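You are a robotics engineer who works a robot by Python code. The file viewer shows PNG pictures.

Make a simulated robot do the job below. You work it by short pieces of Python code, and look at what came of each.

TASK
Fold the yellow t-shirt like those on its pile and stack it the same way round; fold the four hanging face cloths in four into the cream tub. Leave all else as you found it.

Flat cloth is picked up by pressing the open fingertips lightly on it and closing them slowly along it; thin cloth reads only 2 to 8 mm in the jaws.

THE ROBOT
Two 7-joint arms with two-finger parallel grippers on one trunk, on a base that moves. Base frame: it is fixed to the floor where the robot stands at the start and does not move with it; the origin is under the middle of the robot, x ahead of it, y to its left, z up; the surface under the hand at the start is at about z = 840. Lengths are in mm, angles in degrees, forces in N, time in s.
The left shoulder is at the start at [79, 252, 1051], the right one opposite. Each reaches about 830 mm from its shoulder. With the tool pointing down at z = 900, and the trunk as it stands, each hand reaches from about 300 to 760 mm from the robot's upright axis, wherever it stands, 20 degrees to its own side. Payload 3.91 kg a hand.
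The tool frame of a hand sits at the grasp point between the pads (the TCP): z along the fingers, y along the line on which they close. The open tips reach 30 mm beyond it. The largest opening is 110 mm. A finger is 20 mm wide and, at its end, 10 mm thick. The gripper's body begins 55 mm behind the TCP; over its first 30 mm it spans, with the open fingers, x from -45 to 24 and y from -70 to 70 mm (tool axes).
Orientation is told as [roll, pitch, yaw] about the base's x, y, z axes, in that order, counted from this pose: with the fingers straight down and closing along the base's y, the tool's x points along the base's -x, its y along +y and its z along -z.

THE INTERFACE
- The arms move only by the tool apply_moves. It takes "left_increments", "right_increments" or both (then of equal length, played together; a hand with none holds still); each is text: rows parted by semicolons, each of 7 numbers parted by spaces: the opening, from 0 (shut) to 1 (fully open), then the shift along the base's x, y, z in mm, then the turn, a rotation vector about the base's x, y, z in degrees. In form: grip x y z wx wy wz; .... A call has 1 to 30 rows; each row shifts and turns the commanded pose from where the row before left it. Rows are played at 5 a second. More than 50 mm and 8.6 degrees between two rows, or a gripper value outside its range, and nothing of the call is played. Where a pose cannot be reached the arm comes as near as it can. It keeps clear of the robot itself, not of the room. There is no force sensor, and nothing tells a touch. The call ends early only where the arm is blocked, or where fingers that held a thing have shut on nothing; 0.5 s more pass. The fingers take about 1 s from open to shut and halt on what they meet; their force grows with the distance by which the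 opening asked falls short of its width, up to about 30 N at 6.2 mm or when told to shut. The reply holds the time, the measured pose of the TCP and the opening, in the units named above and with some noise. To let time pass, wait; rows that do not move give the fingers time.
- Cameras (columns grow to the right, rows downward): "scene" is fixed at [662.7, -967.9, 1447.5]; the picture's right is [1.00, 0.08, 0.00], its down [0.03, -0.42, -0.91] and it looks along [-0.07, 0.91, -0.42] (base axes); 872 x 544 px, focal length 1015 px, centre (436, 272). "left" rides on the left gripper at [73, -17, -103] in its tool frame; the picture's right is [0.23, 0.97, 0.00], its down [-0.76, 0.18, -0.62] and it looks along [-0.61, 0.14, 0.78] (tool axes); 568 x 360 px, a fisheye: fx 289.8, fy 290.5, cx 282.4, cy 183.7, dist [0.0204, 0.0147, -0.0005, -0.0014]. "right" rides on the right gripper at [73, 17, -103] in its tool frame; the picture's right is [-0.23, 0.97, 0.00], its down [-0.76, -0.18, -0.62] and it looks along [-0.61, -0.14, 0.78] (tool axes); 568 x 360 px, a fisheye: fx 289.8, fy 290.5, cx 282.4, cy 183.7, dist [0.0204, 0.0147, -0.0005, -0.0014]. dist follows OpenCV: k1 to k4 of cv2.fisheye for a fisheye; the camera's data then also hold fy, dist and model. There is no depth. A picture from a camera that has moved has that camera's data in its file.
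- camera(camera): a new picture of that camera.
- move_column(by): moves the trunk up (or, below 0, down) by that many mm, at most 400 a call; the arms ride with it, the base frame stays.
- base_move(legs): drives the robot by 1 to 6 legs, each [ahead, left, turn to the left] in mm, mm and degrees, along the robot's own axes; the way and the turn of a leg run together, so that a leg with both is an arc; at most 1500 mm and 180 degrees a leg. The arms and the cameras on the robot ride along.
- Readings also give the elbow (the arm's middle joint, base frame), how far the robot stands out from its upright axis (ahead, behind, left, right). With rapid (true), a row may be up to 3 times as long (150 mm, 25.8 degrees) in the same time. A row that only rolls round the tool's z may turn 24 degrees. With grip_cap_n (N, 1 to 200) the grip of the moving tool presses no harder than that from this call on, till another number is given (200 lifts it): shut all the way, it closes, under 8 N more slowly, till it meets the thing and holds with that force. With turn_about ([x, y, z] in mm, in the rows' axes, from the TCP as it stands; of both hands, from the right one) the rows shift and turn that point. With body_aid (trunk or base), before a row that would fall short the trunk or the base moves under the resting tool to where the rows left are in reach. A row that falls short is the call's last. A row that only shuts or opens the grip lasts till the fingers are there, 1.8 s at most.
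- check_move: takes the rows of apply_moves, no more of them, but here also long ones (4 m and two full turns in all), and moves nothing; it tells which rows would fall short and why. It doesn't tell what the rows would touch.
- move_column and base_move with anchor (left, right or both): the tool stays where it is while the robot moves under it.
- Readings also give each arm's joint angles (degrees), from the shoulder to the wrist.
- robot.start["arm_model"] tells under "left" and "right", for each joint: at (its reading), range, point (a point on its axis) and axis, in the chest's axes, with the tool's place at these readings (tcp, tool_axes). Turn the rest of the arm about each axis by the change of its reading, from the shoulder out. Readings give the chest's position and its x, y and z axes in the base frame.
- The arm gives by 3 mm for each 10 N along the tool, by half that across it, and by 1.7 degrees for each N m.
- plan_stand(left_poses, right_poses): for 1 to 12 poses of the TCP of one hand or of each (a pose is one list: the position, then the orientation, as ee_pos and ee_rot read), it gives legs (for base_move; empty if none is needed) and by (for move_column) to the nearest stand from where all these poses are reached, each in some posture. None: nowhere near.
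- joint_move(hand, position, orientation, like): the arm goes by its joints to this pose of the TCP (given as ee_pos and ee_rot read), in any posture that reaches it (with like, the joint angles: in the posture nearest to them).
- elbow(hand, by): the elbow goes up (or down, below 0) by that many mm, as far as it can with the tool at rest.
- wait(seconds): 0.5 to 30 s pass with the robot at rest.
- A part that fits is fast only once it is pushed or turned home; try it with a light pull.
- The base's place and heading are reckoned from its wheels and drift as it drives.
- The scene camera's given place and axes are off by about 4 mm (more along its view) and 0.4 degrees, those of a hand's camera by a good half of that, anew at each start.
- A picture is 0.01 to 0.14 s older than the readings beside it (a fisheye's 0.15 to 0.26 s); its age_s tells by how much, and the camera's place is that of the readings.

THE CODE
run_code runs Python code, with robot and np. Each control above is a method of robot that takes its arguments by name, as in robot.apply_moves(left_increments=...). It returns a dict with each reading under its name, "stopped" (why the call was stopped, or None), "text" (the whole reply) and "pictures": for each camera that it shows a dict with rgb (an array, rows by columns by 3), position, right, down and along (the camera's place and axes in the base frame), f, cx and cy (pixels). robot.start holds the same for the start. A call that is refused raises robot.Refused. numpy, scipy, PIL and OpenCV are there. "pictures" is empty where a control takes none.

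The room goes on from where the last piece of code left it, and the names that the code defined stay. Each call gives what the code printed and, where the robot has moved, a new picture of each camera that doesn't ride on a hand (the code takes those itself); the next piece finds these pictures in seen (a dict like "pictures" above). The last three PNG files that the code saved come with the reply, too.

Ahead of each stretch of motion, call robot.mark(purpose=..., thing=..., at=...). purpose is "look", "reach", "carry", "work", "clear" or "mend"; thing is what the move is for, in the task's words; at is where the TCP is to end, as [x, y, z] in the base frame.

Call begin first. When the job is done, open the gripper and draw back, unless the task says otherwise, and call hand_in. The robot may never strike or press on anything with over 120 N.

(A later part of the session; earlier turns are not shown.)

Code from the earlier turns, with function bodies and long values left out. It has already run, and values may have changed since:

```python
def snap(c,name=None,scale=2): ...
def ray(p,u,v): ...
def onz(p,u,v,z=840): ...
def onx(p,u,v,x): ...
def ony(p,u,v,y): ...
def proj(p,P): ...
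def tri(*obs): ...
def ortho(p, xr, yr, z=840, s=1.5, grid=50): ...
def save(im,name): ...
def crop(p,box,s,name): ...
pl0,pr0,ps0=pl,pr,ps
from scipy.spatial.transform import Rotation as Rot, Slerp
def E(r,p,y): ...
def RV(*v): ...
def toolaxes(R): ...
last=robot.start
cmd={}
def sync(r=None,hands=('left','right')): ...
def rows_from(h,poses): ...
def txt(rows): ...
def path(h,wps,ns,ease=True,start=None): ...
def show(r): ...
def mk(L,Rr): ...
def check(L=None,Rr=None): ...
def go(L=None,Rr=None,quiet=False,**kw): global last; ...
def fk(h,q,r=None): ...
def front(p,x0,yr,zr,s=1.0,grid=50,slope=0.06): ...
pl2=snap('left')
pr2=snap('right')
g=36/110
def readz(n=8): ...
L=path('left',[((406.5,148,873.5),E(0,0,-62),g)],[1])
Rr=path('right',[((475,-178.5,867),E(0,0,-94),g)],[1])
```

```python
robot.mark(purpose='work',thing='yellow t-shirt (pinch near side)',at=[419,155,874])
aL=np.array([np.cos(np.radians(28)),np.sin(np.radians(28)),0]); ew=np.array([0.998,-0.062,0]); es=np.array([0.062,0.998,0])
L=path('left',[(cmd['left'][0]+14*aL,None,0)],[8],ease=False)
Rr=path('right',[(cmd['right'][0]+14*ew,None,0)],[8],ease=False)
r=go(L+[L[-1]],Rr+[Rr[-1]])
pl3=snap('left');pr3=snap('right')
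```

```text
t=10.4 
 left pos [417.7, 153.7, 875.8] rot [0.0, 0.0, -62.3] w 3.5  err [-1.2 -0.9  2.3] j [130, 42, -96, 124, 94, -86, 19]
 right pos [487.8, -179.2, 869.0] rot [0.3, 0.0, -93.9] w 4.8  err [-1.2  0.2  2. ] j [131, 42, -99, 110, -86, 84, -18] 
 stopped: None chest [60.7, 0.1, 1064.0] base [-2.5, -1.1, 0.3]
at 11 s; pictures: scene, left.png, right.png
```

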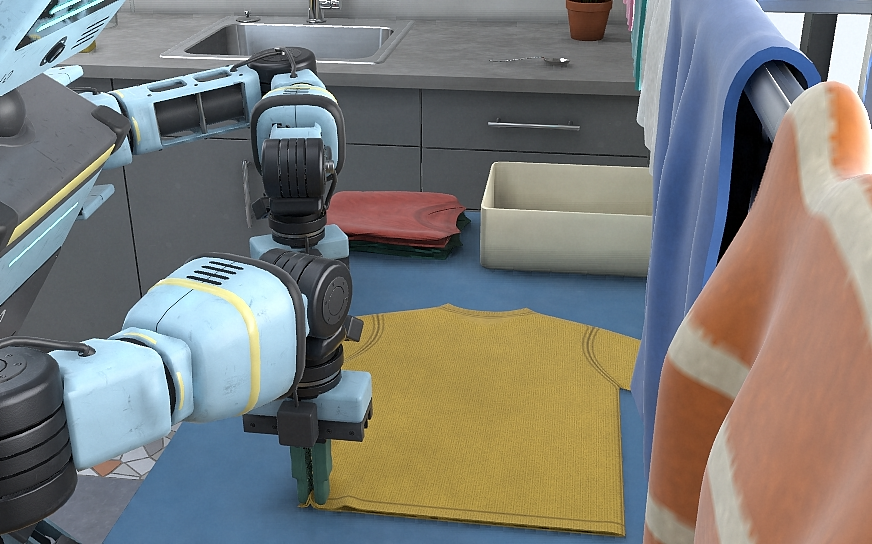

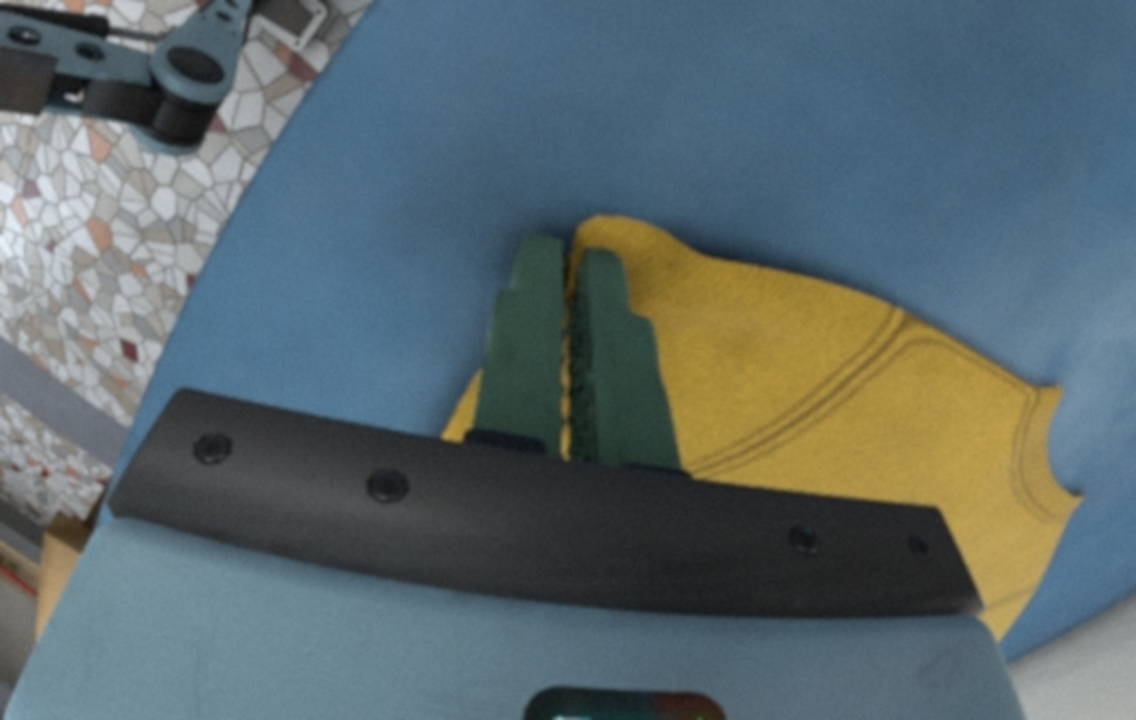

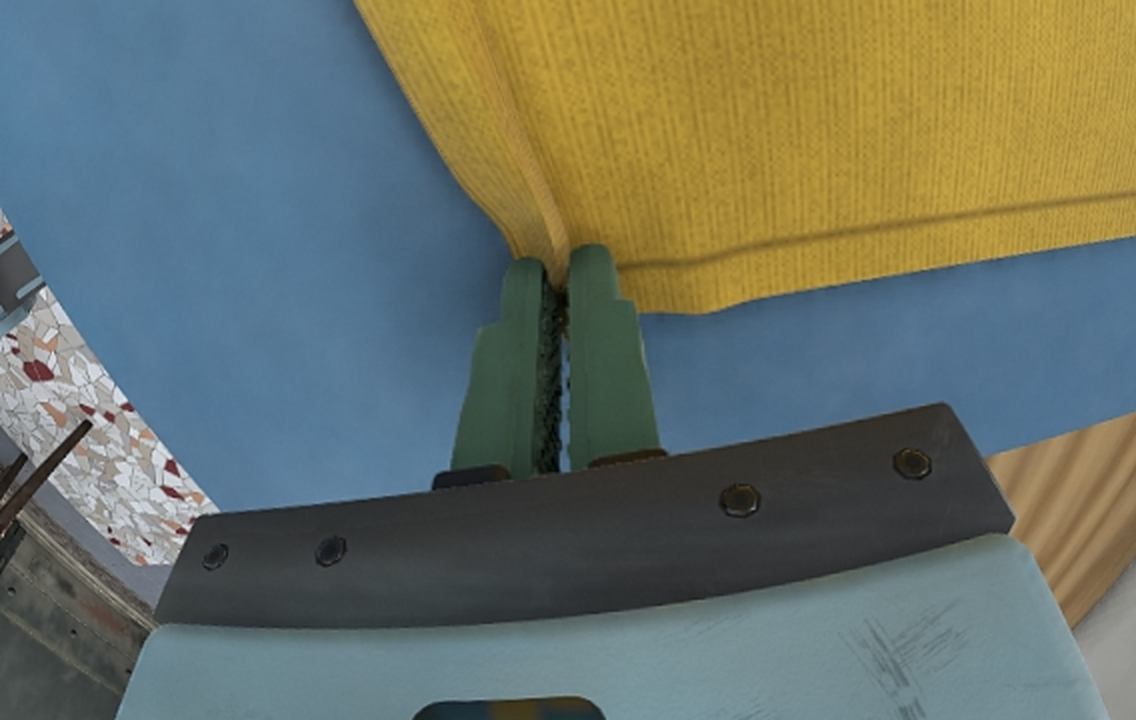

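```python
def tip2tcp(tip,R): return np.asarray(tip,float)-30*toolaxes(R)[:,2]
def tipof(h): return cmd[h][0]+30*toolaxes(cmd[h][1])[:,2]
ZT={'left':845.3,'right':839.0}   # told tip height at table contact
def arc(p0,p1,H,R0_,R1_,th,g=0,pw=0.85):
    out=[]; S=Slerp([0,1],Rot.concatenate([R0_,R1_]))
    for t in th:
        a=np.pi*t; c=np.cos(a); u=(1-np.sign(c)*abs(c)**1.15)/2
        tip=p0+(p1-p0)*u+np.array([0,0,H*np.sin(a)**pw if 0<t<1 else 0])
        R=S(u); out.append((tip2tcp(tip,R),R,g))
    return out
l0=tipof('left'); l0[2]=ZT['left']; r0=tipof('right'); r0[2]=ZT['right']
l1=l0+ew*256+[0,0,14]; r1=r0+ew*82+[0,0,16]
RL0=cmd['left'][1]; RR0=cmd['right'][1]
RL1=E(0,0,-112); RR1=RV(0,25,0)*E(0,0,-94)
th=np.linspace(0,1,21)[1:]
AL=arc(l0,l1,100,RL0,RL1,th); AR=arc(r0,r1,36,RR0,RR1,th)
print(l1,r1); check(AL,AR)
robot.mark(purpose='work',thing='yellow t-shirt (fold near side in)',at=AL[-1][0].tolist())
go(AL[:10],AR[:10])
pl3=snap('left');pr3=snap('right')
```

```text
[674.3 138.7 859.3] [ 570.8 -184.5  855. ]
every row is in reach
t=13.1 
 left pos [545.8, 146.4, 982.1] rot [0.3, 0.0, -86.9] w 3.3  err [-0.8 -0.2 -0.2] j [137, 31, -89, 91, 102, -98, -26]
 right pos [534.9, -181.2, 912.2] rot [-12.2, -1.0, -93.8] w 4.8  err [-1.5  0.7 -0.1] j [133, 34, -97, 88, -72, 96, -32] 
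 stopped: None chest [62.1, -0.2, 1060.6] base [-2.4, -1.1, 0.3]
at 14 s; pictures: scene, left.png, right.png
```

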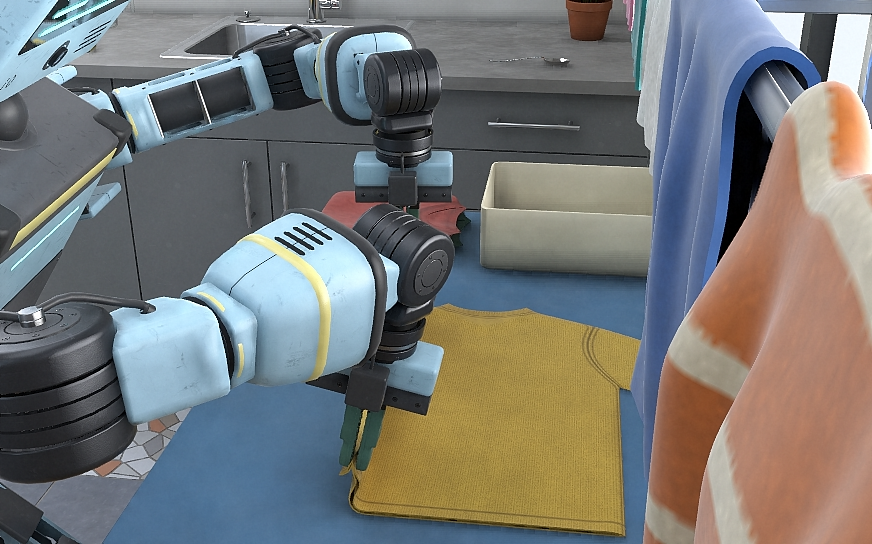

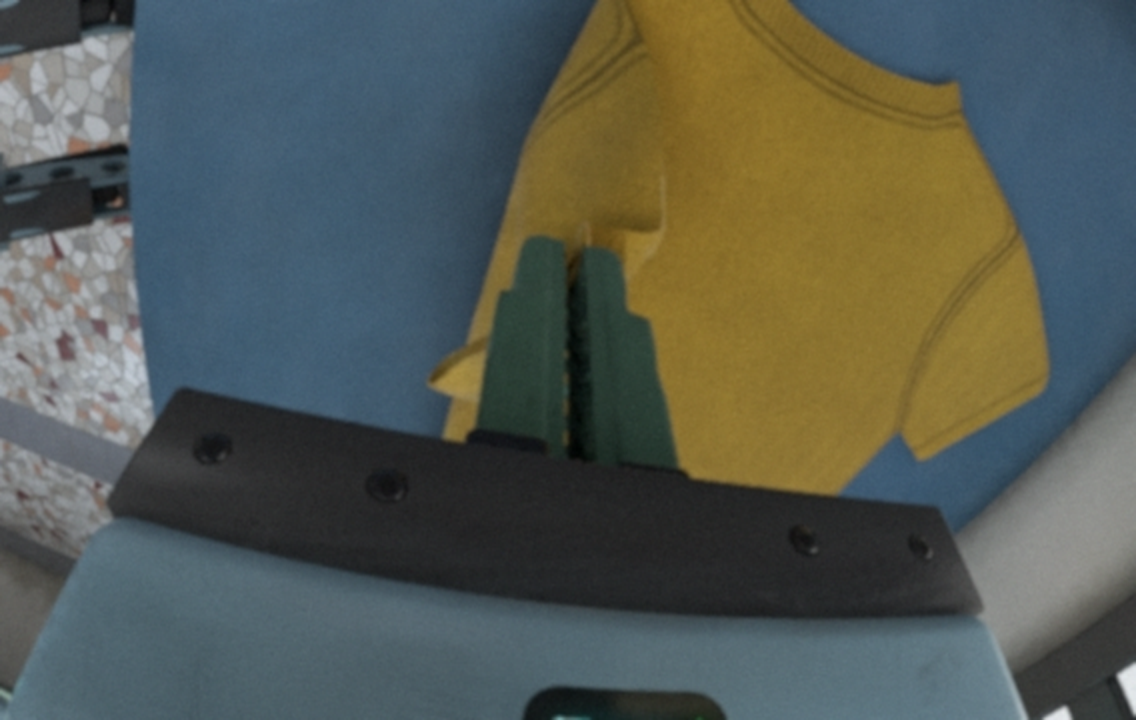

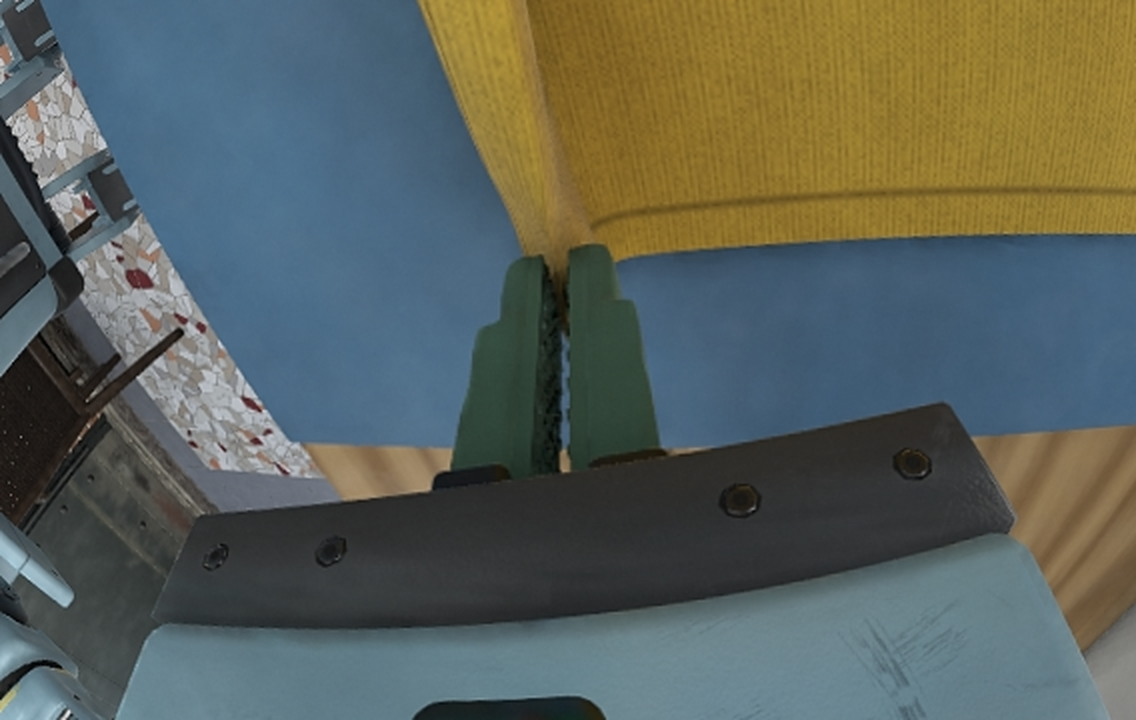

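```python
go(AL[10:],AR[10:])
pl3=snap('left');pr3=snap('right'); ps3=robot.camera(camera='scene')['pictures']['scene']
save(ortho(ps3,(400,900),(-260,300),z=848,s=2),'o.png')
```

```text
t=16.2 
 left pos [674.4, 139.3, 889.6] rot [0.0, 0.3, -111.9] w 3.3  err [0.1 0.6 0.3] j [126, 13, -91, 49, 92, -92, -75]
 right pos [582.6, -184.5, 881.7] rot [-24.5, -1.9, -93.6] w 4.6  err [-0.9 -0.  -0.5] j [127, 21, -98, 59, -68, 106, -47] 
 stopped: None chest [61.9, 0.0, 1062.3] base [-2.4, -1.1, 0.3]
at 17 s; pictures: scene, left.png, right.png, o.png
```

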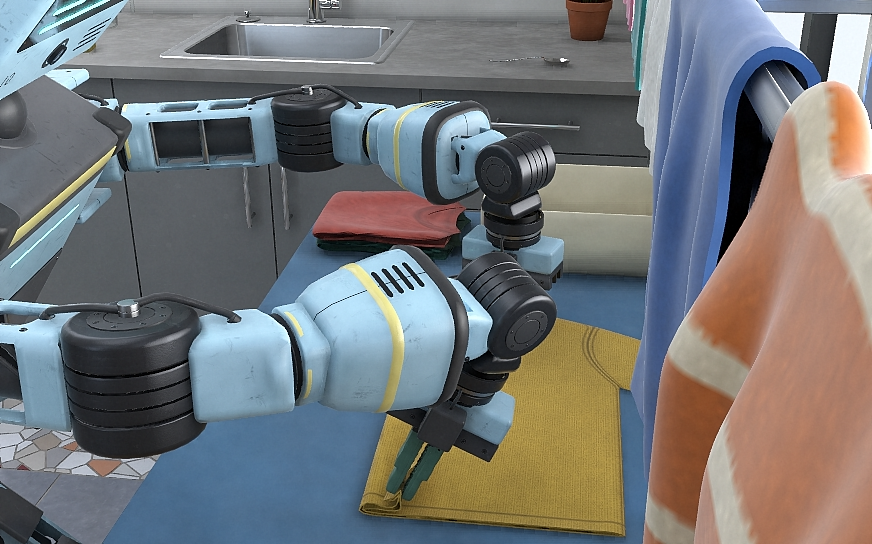

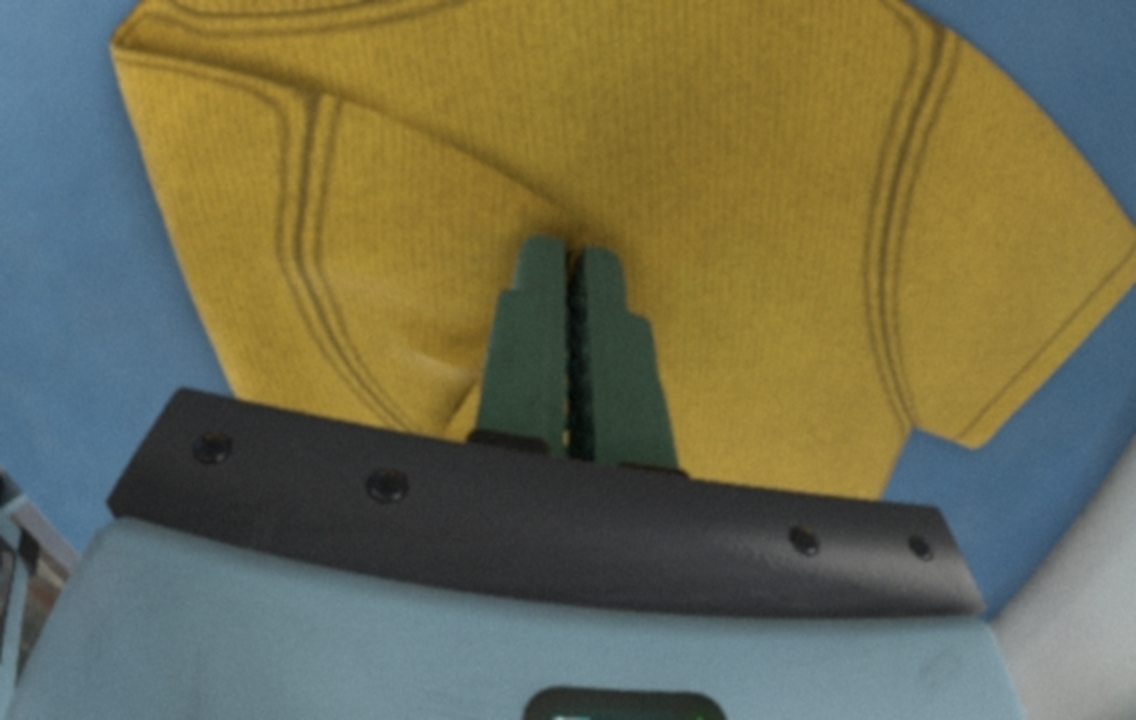

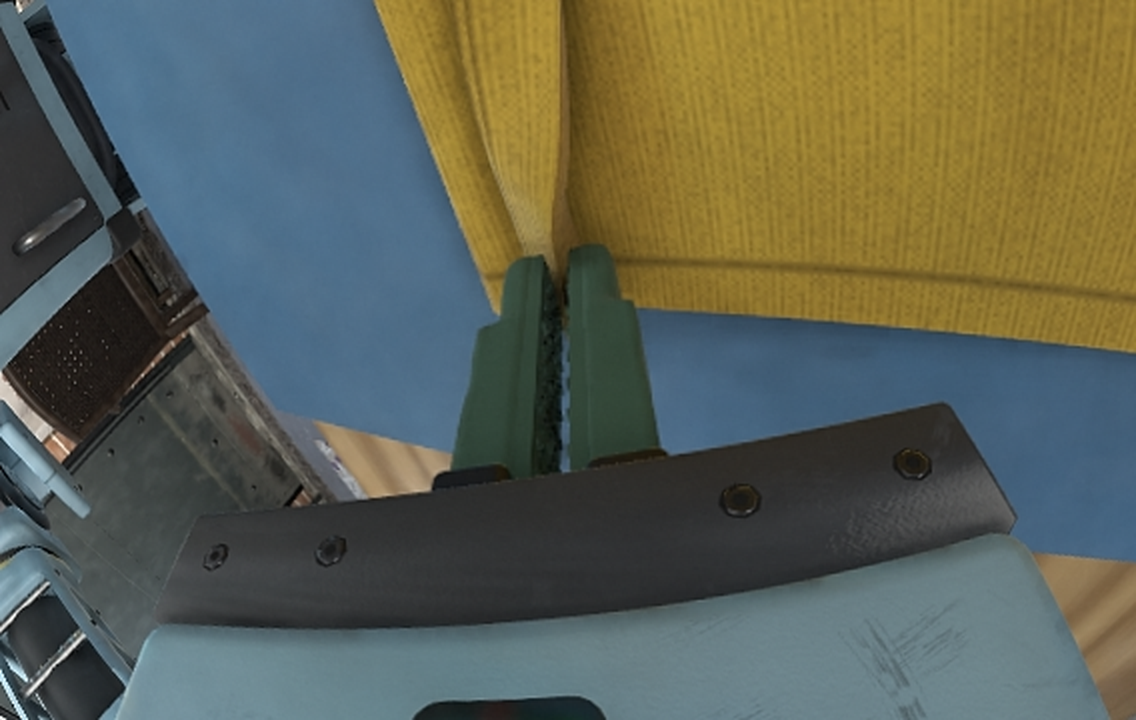

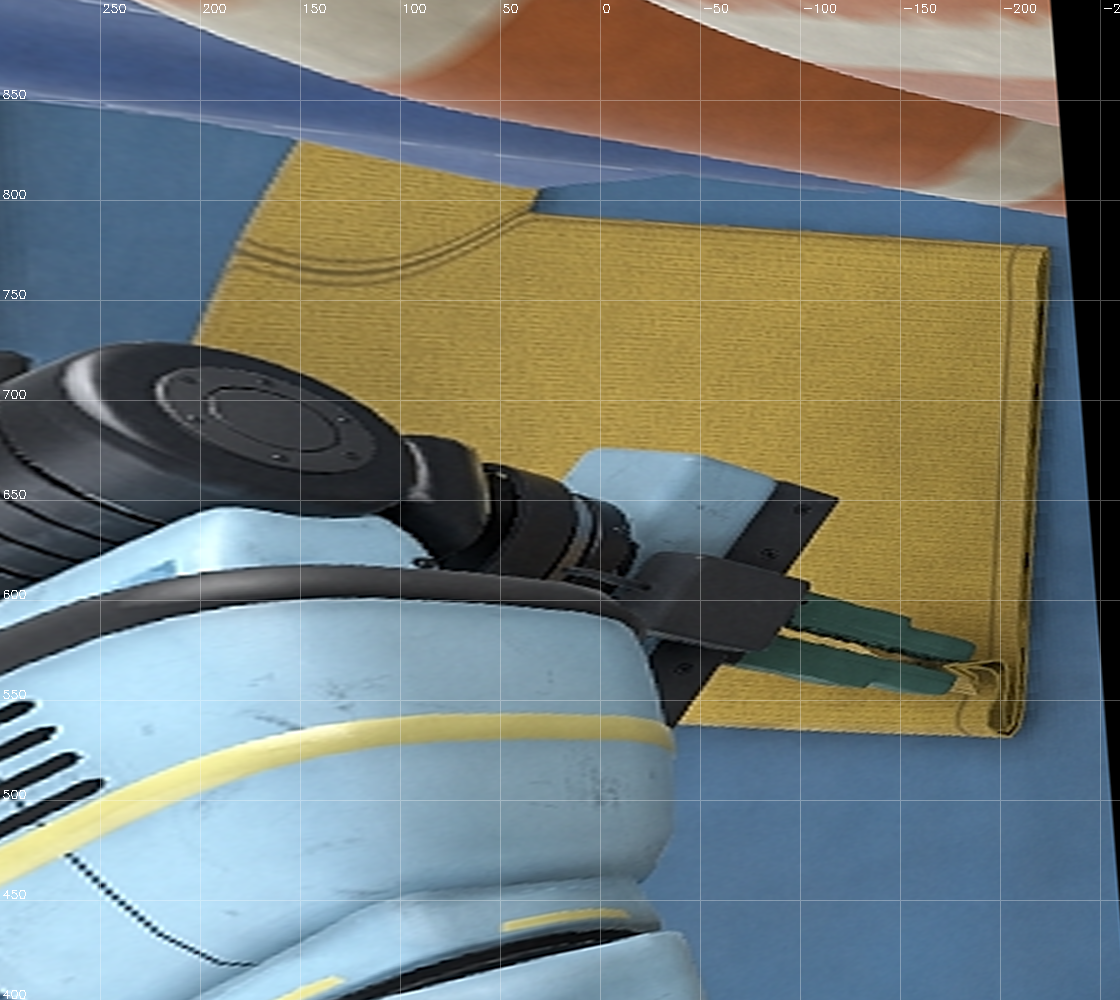

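```python
robot.mark(purpose='clear',thing='yellow t-shirt (let go of near side)',at=(cmd['left'][0]+ew*18).tolist())
aL2=np.array([np.cos(np.radians(-22)),np.sin(np.radians(-22)),0])
L=path('left',[(cmd['left'][0]+16*aL2,None,30/110)],[3],ease=False)
Rr=path('right',[(cmd['right'][0]+18*ew+[0,0,4],RV(0,12,0)*E(0,0,-94),30/110)],[3],ease=False)
go(L,Rr)
pl3=snap('left');pr3=snap('right'); ps3=robot.camera(camera='scene')['pictures']['scene']
crop(ps3,(340,420,500,544),7,'c.png')
```

```text
t=17.6 
 left pos [688.4, 133.1, 889.8] rot [0.0, 0.2, -111.9] w 30.1  err [-0.8  0.4  0.5] j [126, 8, -91, 40, 92, -92, -80]
 right pos [600.9, -185.4, 886.2] rot [-12.1, -1.0, -93.8] w 29.7  err [-0.6  0.2  0. ] j [129, 25, -98, 67, -75, 97, -44] 
 stopped: None chest [62.0, 0.0, 1062.2] base [-2.5, -1.1, 0.3]
at 18 s; pictures: scene, left.png, right.png, c.png
```

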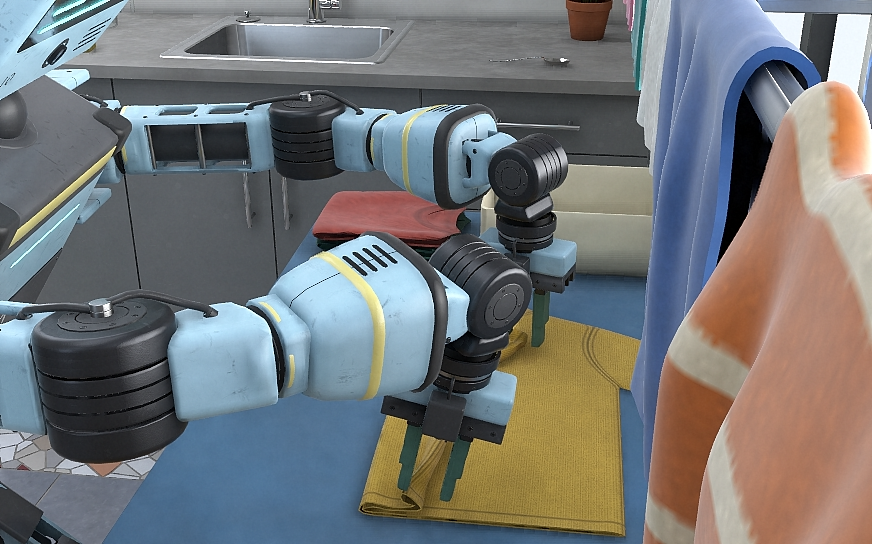

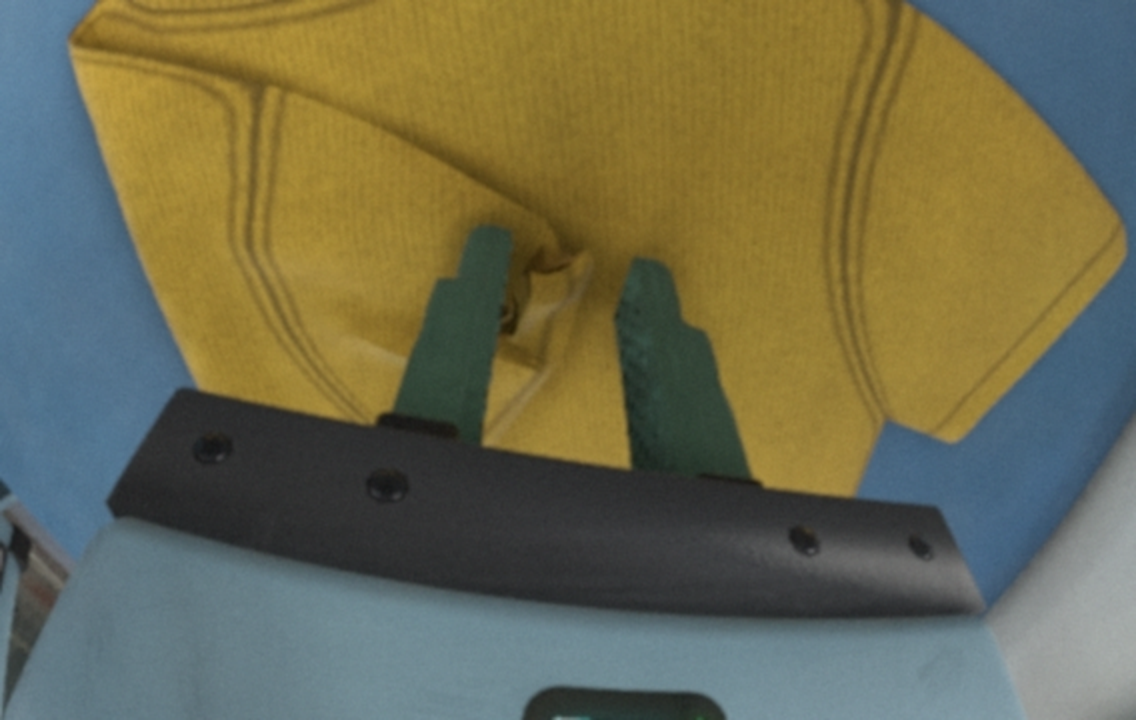

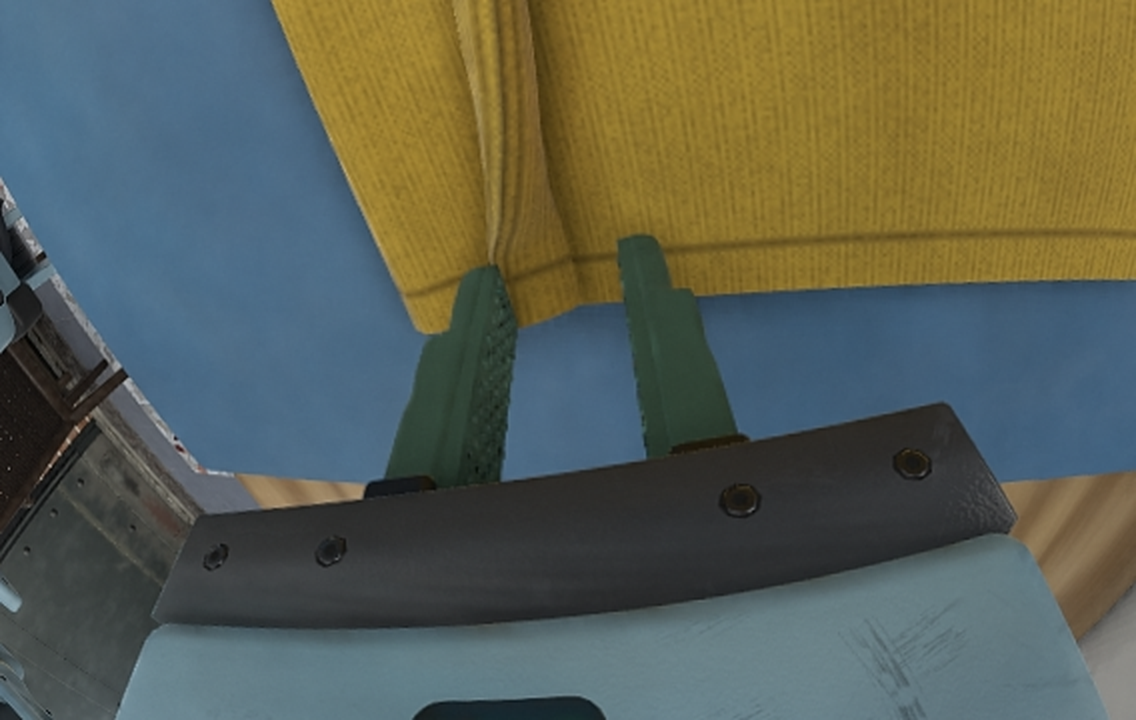

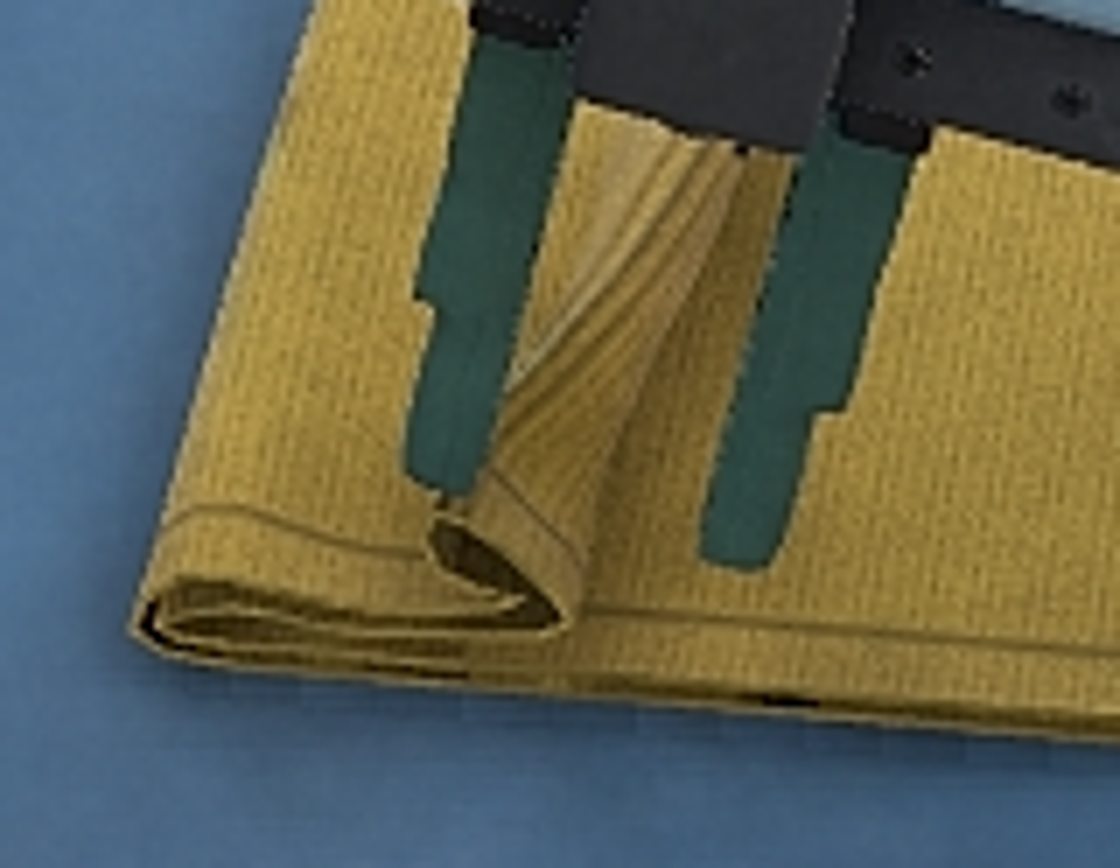

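```python
def tiltdir(dirv,ang):
    # tips lean toward dirv
    d=np.array([dirv[0],dirv[1],0.]); d/=np.linalg.norm(d)
    return Rot.from_rotvec(np.cross([0,0,-1.],d)*np.radians(ang))
tl=tipof('left'); tr=tipof('right')
RLa=tiltdir(aL2,14)*E(0,0,-112); RRa=E(0,0,-94)
RLb=tiltdir(aL2,22)*E(0,0,-100)
L=path('left',[(tip2tcp(tl+aL2*36+[0,0,1],RLa),RLa,None),(tip2tcp(tl+aL2*48+[0,0,60],RLb),RLb,36/110)],[4,3],ease=False)
Rr=path('right',[(tip2tcp(tr+ew*34+[0,0,-4],RRa),RRa,None),(tip2tcp(tr+ew*55+[0,0,55],RRa),RRa,36/110)],[4,3],ease=False)
check(L,Rr)
robot.mark(purpose='clear',thing='yellow t-shirt (smooth the near flap and lift off)',at=L[-1][0].tolist())
go(L,Rr)
pl3=snap('left');pr3=snap('right'); ps3=robot.camera(camera='scene')['pictures']['scene']
```

```text
every row is in reach
t=19.7 
 left pos [722.7, 118.8, 947.4] rot [21.7, -4.4, -100.7] w 37.0  err [-0.6 -0.1  0.3] j [130, 17, -90, 57, 87, -75, -59]
 right pos [649.1, -189.0, 942.1] rot [0.0, -0.1, -94.0] w 35.6  err [-1.  -0.   0.3] j [135, 23, -98, 62, -79, 92, -48] 
 stopped: None chest [62.1, 0.1, 1061.9] base [-2.5, -1.1, 0.3]
at 20 s; pictures: scene, left.png, right.png
```

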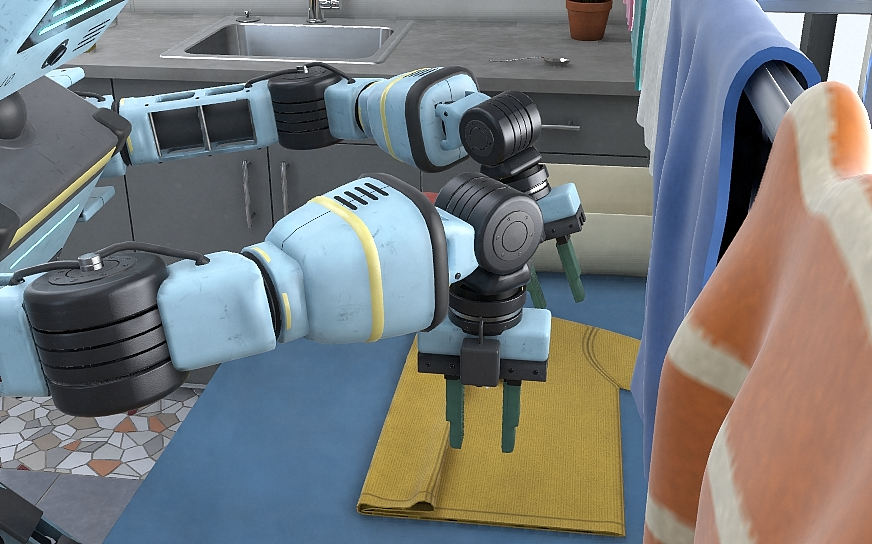

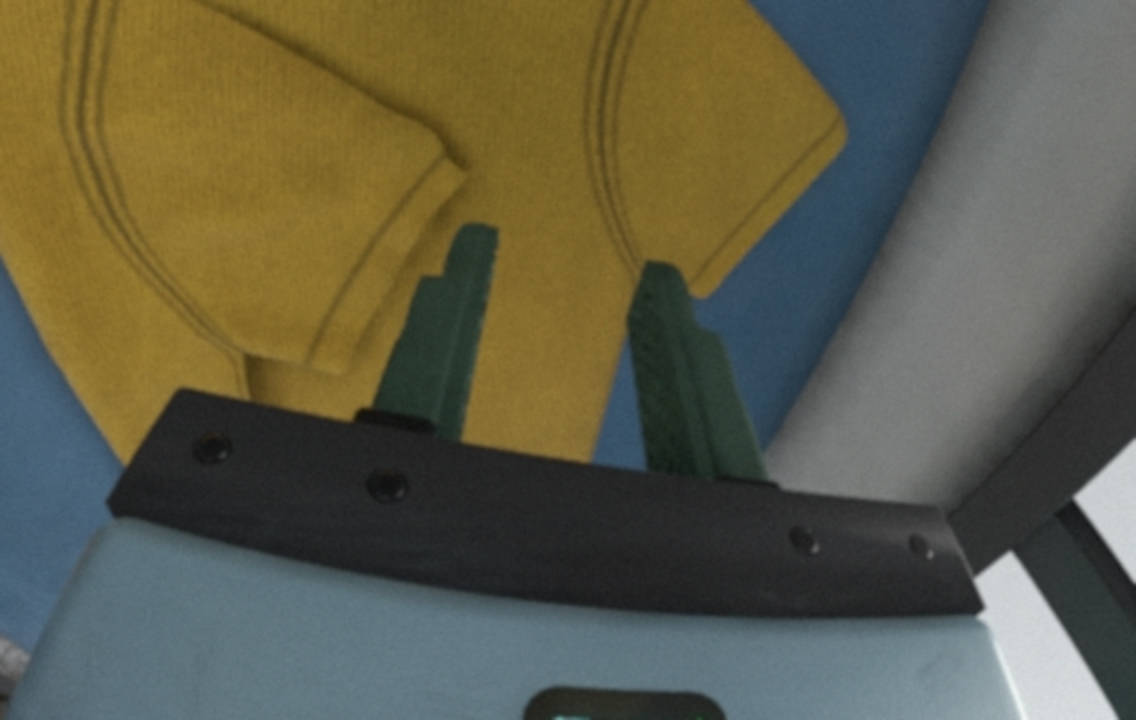

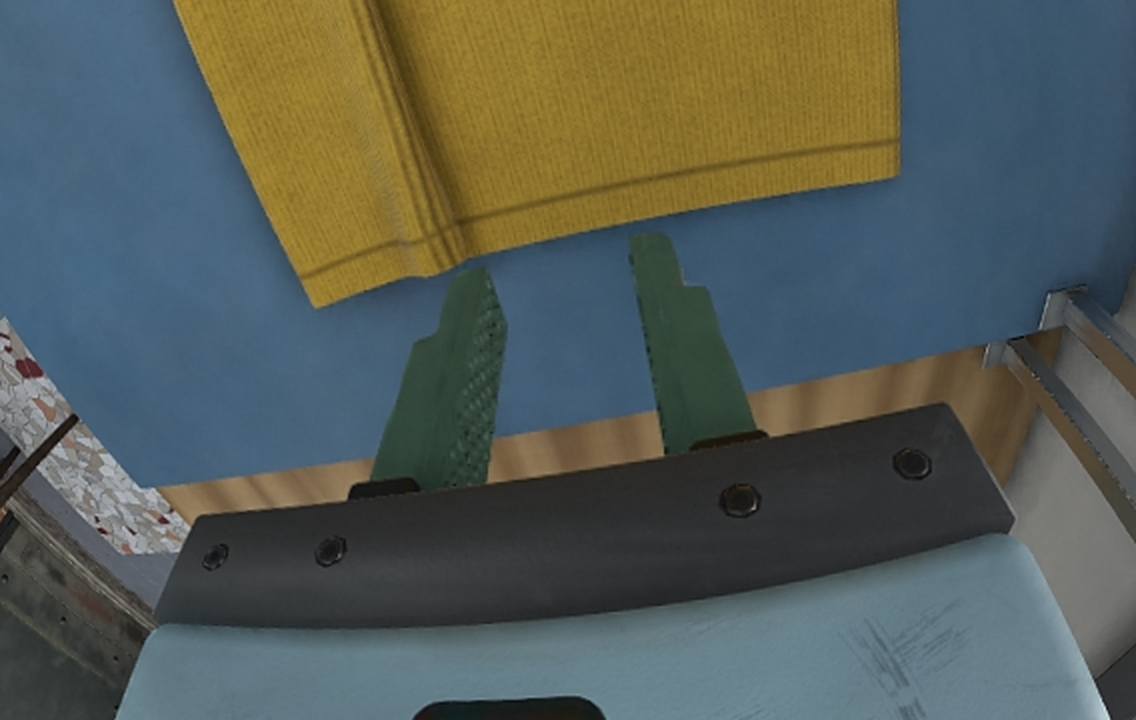

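```python
save(ortho(pl3,(450,1050),(-150,300),z=846,s=2),'ol.png')
save(ortho(pr3,(450,1050),(-400,0),z=843,s=2),'or.png')
print('far tip',onz(pl3,424,65,847),onz(pl3,420,55,847),'cuff low',onz(pl3,352,149,847),'near tip',onz(pl3,234,88,852))
print('far hem',onz(pr3,450,88,843),onz(pr3,449.5,0,843),'fold',onz(pr3,157.5,154,846),onz(pr3,87,0,846))
print('post',onz(pr3,537,148,839))
```

```text
far tip [903.1 121.  847. ] [892.9 131.1 847. ] cuff low [844.   25.6 847. ] near tip [722.1 110.4 852. ]
far hem [ 779.3 -217.7  843. ] [ 783.7 -149.2  843. ] fold [ 532.7 -205.7  846. ] [542.3 -69.2 846. ]
post [ 896.5 -307.5  839. ]
at 20 s; pictures: ol.png, or.png
```

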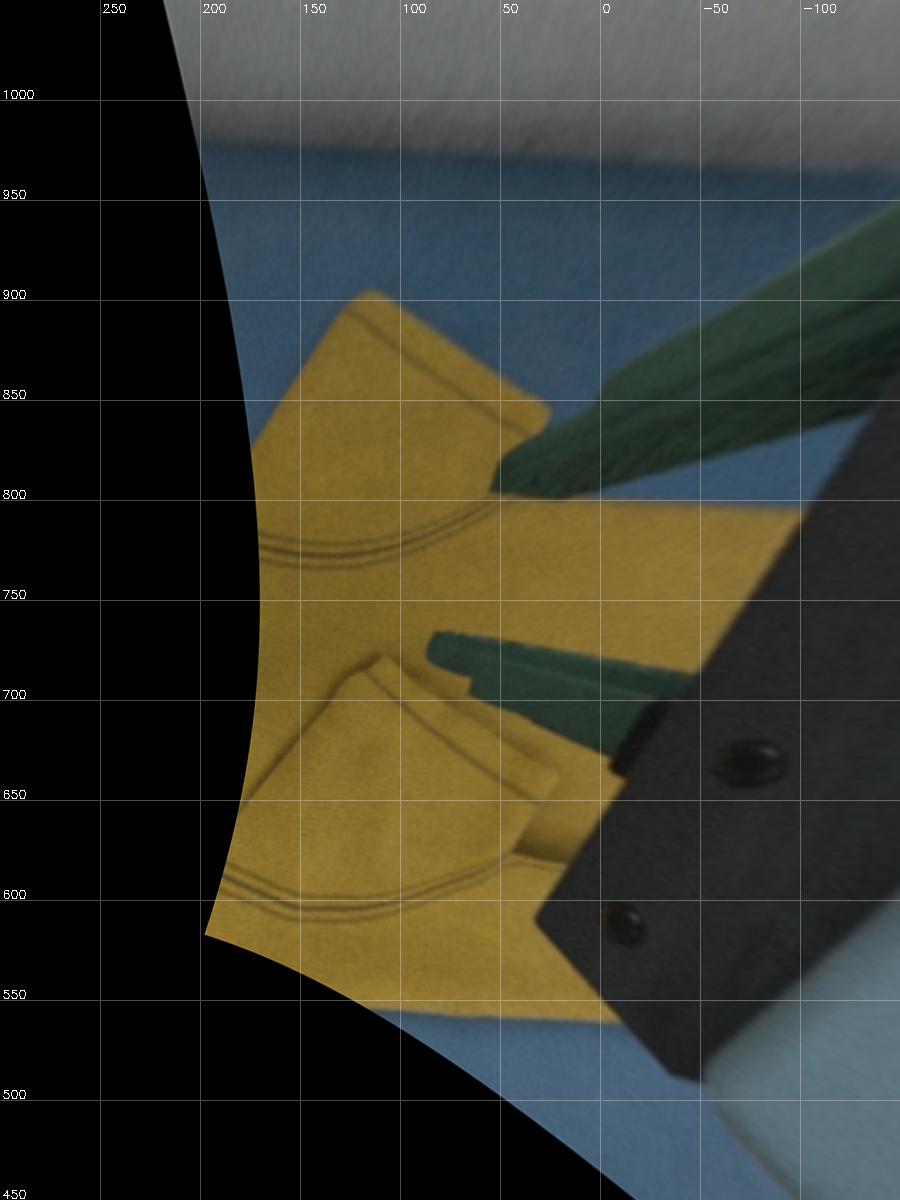

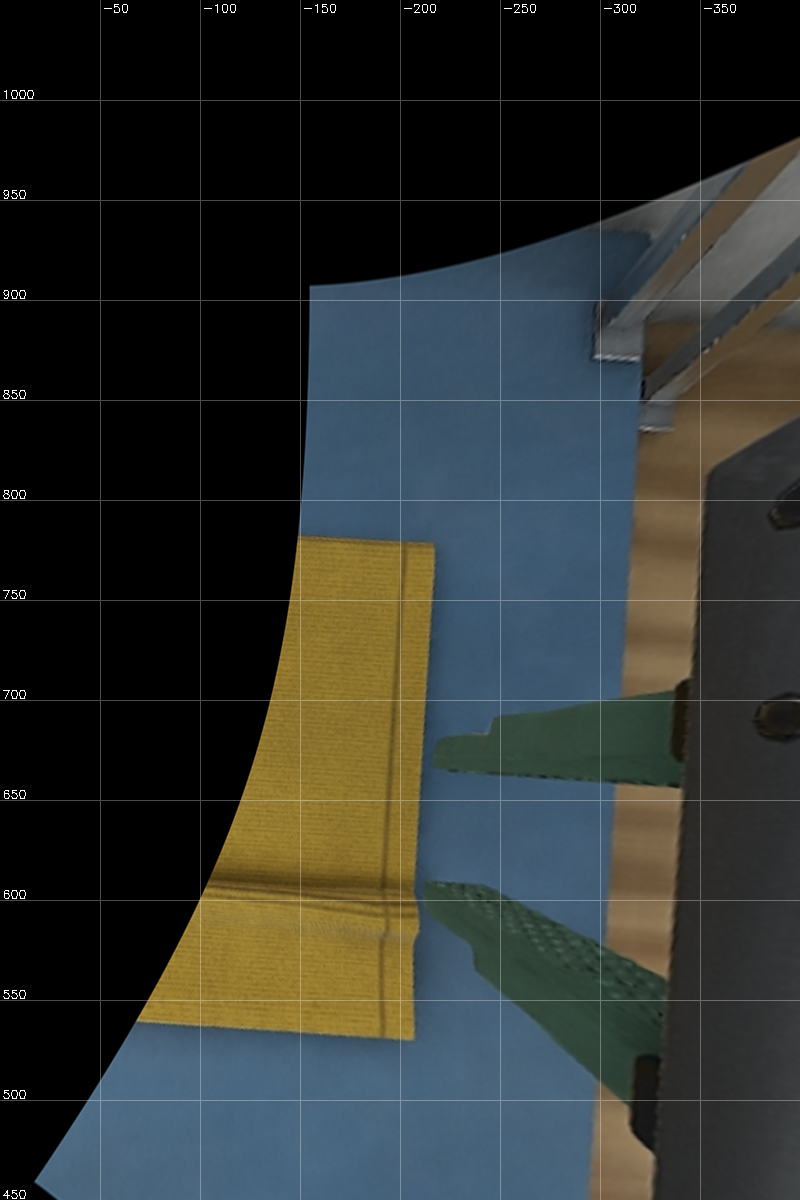

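```python
robot.mark(purpose='reach',thing='yellow t-shirt (far sleeve and hem corner)',at=[880,110,905])
def base(legs,anchor=None):
    global last
    kw=dict(legs=legs)
    if anchor: kw['anchor']=anchor
    r=robot.base_move(**kw); last=r; show(r); sync(r); return r
r=base([[170,0,-8]],'both'); print(r['text'])
```

```text
t=23.7 
 left pos [717.7, 120.1, 947.3] rot [21.8, -4.4, -101.0] w 37.0  err [-5.6  1.2  0.2] j [135, 51, -91, 116, 83, -80, -26]
 right pos [644.6, -188.7, 941.9] rot [0.3, 0.1, -93.8] w 35.6  err [-5.5  0.3  0.1] j [138, 30, -96, 102, -77, 89, -23] 
 stopped: None chest [226.0, -20.5, 1060.8] base [165.4, -11.1, -7.7]
time: 23.7
left_ee_pos: [717.7, 120.1, 947.3]
left_ee_rot: [21.8, -4.4, -101.0]
left_gripper_width: 37.0
left_joint angles: [134.8, 50.9, -91.1, 116.4, 82.7, -80.1, -25.6]
left_elbow: [536.9, 431.9, 1097.0]
right_ee_pos: [644.6, -188.7, 941.9]
right_ee_rot: [0.3, 0.1, -93.8]
right_gripper_width: 35.6
right_joint angles: [138.4, 29.7, -95.6, 101.6, -76.7, 89.2, -22.8]
right_elbow: [480.0, -450.0, 1127.9]
trunk travel left (down, up): [-312.0, 202.0]
robot x, y, heading: [165.4, -11.1, -7.7]
stands out: [570.0, 310.0, 560.0, 450.0]
chest position: [226.0, -20.5, 1060.8]
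chest axes: [[0.831, -0.1157, -0.544], [0.1379, 0.9904, 0.0], [0.5388, -0.075, 0.8391]]
at 24 s; pictures: scene
```

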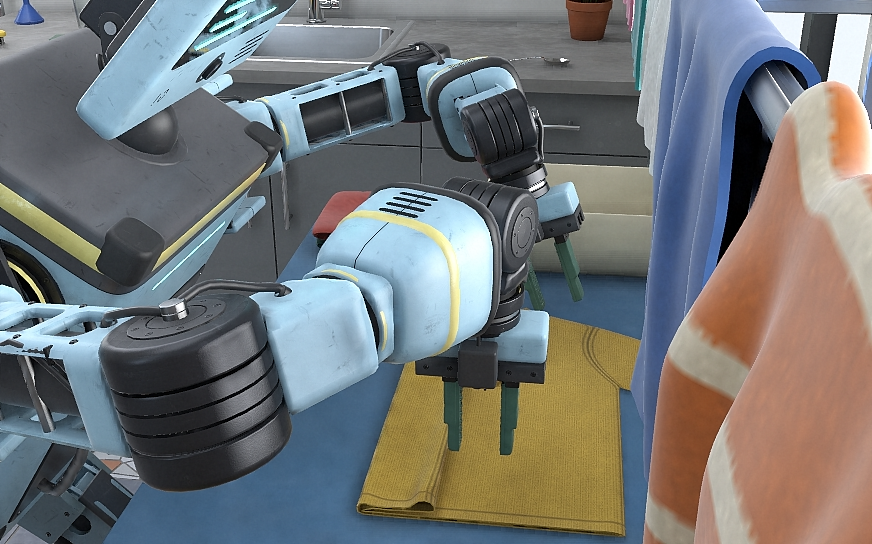

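```python
g=36/110
L=path('left',[((820,112,925),E(6,-3,-116),g),((877,110,902),E(0,0,-123.6),g)],[4,3])
Rr=path('right',[((720,-197,920),E(0,0,-94),g),((759,-202,895),E(0,0,-94),g)],[4,3])
r=check(L,Rr)
go(L,Rr)
pl3=snap('left');pr3=snap('right')
```

```text
every row is in reach
t=25.6 
 left pos [876.8, 110.0, 901.7] rot [-0.1, -0.1, -123.4] w 37.0  err [-0.2  0.  -0.3] j [128, 19, -94, 46, 95, -92, -88]
 right pos [759.3, -202.1, 894.3] rot [0.1, -0.2, -93.8] w 35.6  err [ 0.3 -0.1 -0.7] j [131, 18, -97, 71, -82, 88, -42] 
 stopped: None chest [226.3, -20.5, 1061.3] base [165.5, -11.1, -7.7]
at 26 s; pictures: scene, left.png, right.png
```

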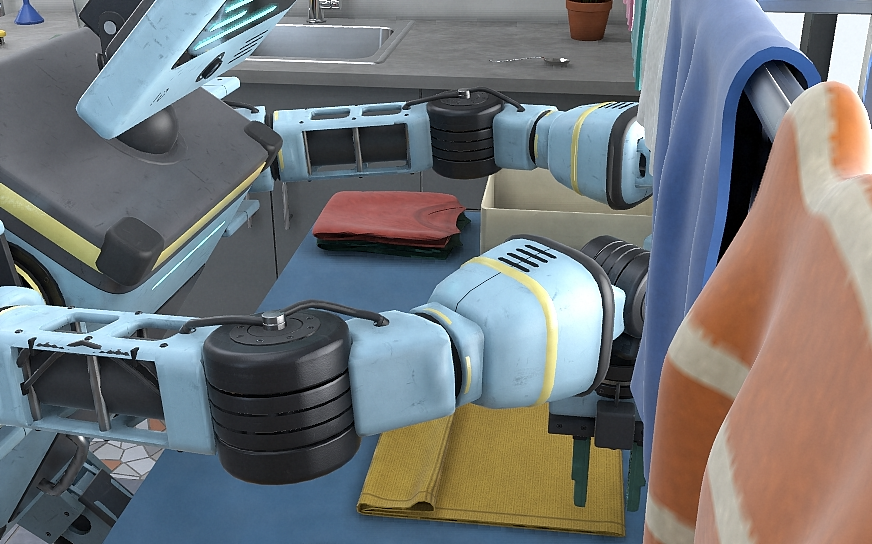

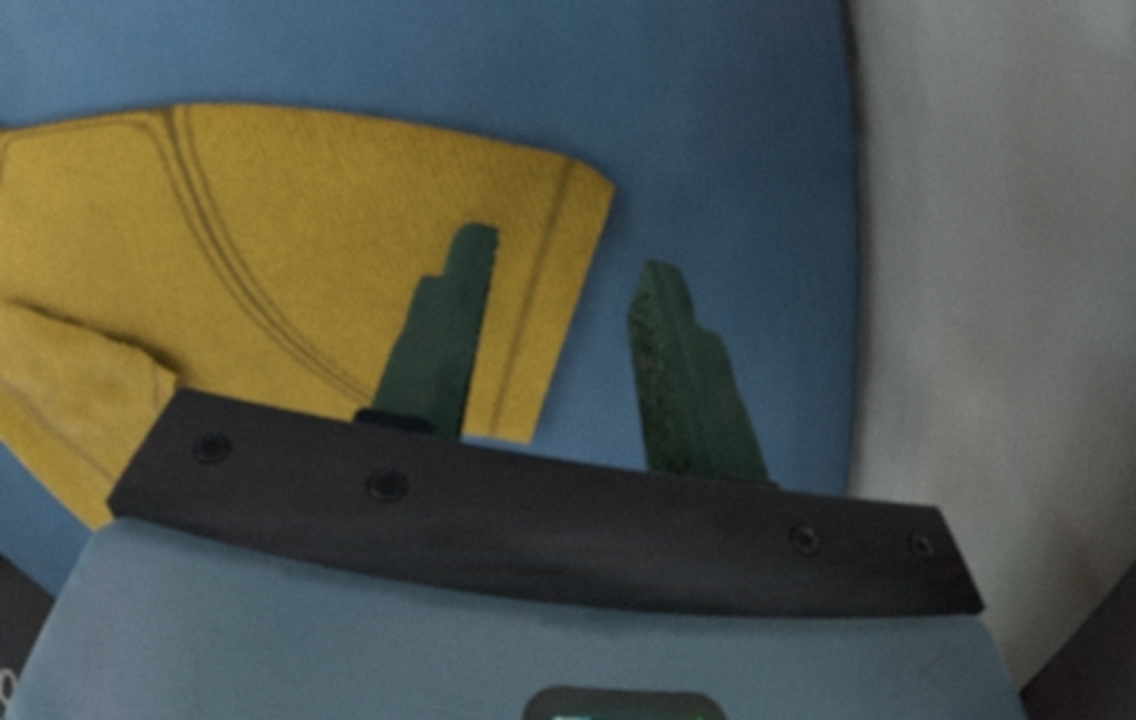

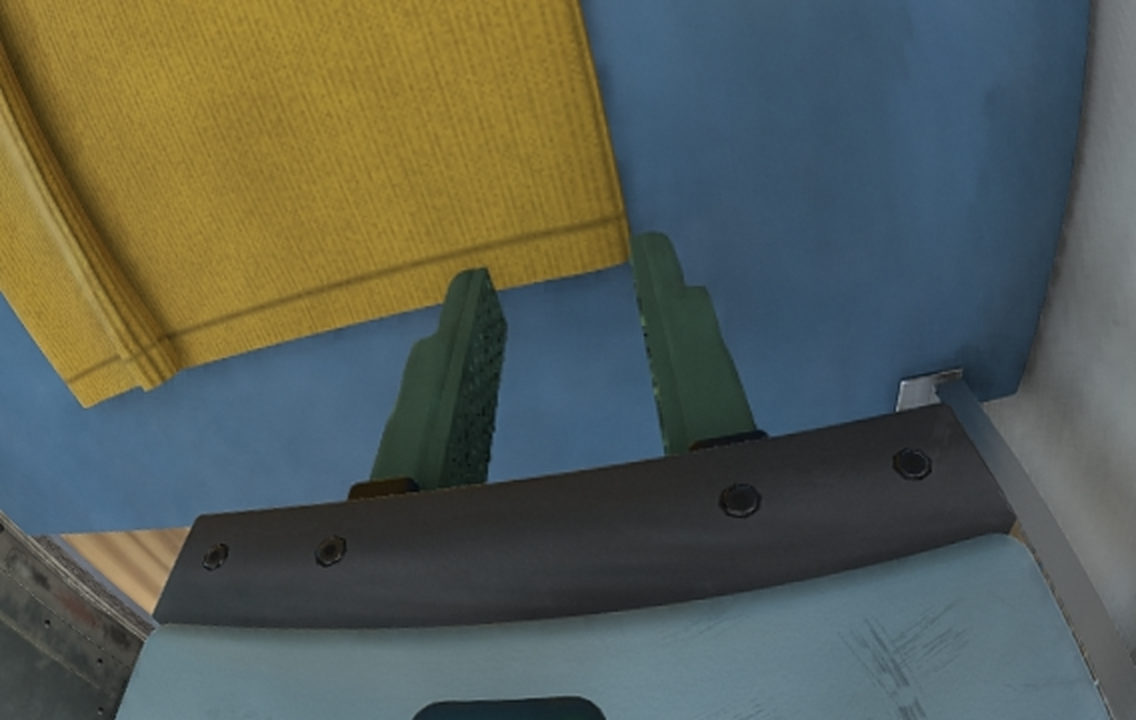

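```python
T=onz(pl3,307.5,92.5,848); Lw=onz(pl3,266,221,848); H=onz(pr3,315.5,131,842); H2=onz(pr3,290,0,842); F=onz(pr3,43,204,846)
print(T,Lw,H,H2,F)
c=(Lw-T)/np.linalg.norm(Lw-T); nL=np.array([-c[1],c[0],0]); print(c*10,nL*10,np.degrees(np.arctan2(nL[1],nL[0])))
pL=T+c*13-nL*17.5; pR=H+es*13-ew*17.5
print(pL,pR)
yl=-90+np.degrees(np.arctan2(nL[1],nL[0]))
robot.mark(purpose='reach',thing='yellow t-shirt (far sleeve and hem corner)',at=[pL[0],pL[1],874])
L=path('left',[((pL[0],pL[1],873.5),E(0,0,yl),g)],[4])
Rr=path('right',[((pR[0],pR[1],867.5),E(0,0,-94),g)],[4])
go(L,Rr)
pl3=snap('left');pr3=snap('right')
```

```text
[895.4 120.2 848. ] [834.2  32.9 848. ] [ 776.6 -215.4  842. ] [ 783.1 -138.7  842. ] [ 531.7 -204.   846. ]
[-5.7 -8.2  0. ] [ 8.2 -5.7  0. ] -35.02949786749152
[873.6 119.6 848. ] [ 759.9 -201.4  842. ]
t=26.6 
 left pos [873.4, 118.7, 877.8] rot [0.1, -0.1, -124.8] w 36.7  err [-0.2 -0.9  4.3] j [126, 21, -93, 50, 94, -90, -89]
 right pos [759.7, -201.3, 868.6] rot [0.2, -0.1, -93.8] w 35.6  err [-0.2  0.1  1.1] j [128, 18, -98, 71, -83, 86, -42] 
 stopped: None chest [225.6, -20.7, 1061.5] base [165.5, -11.2, -7.7]
at 27 s; pictures: scene, left.png, right.png
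```

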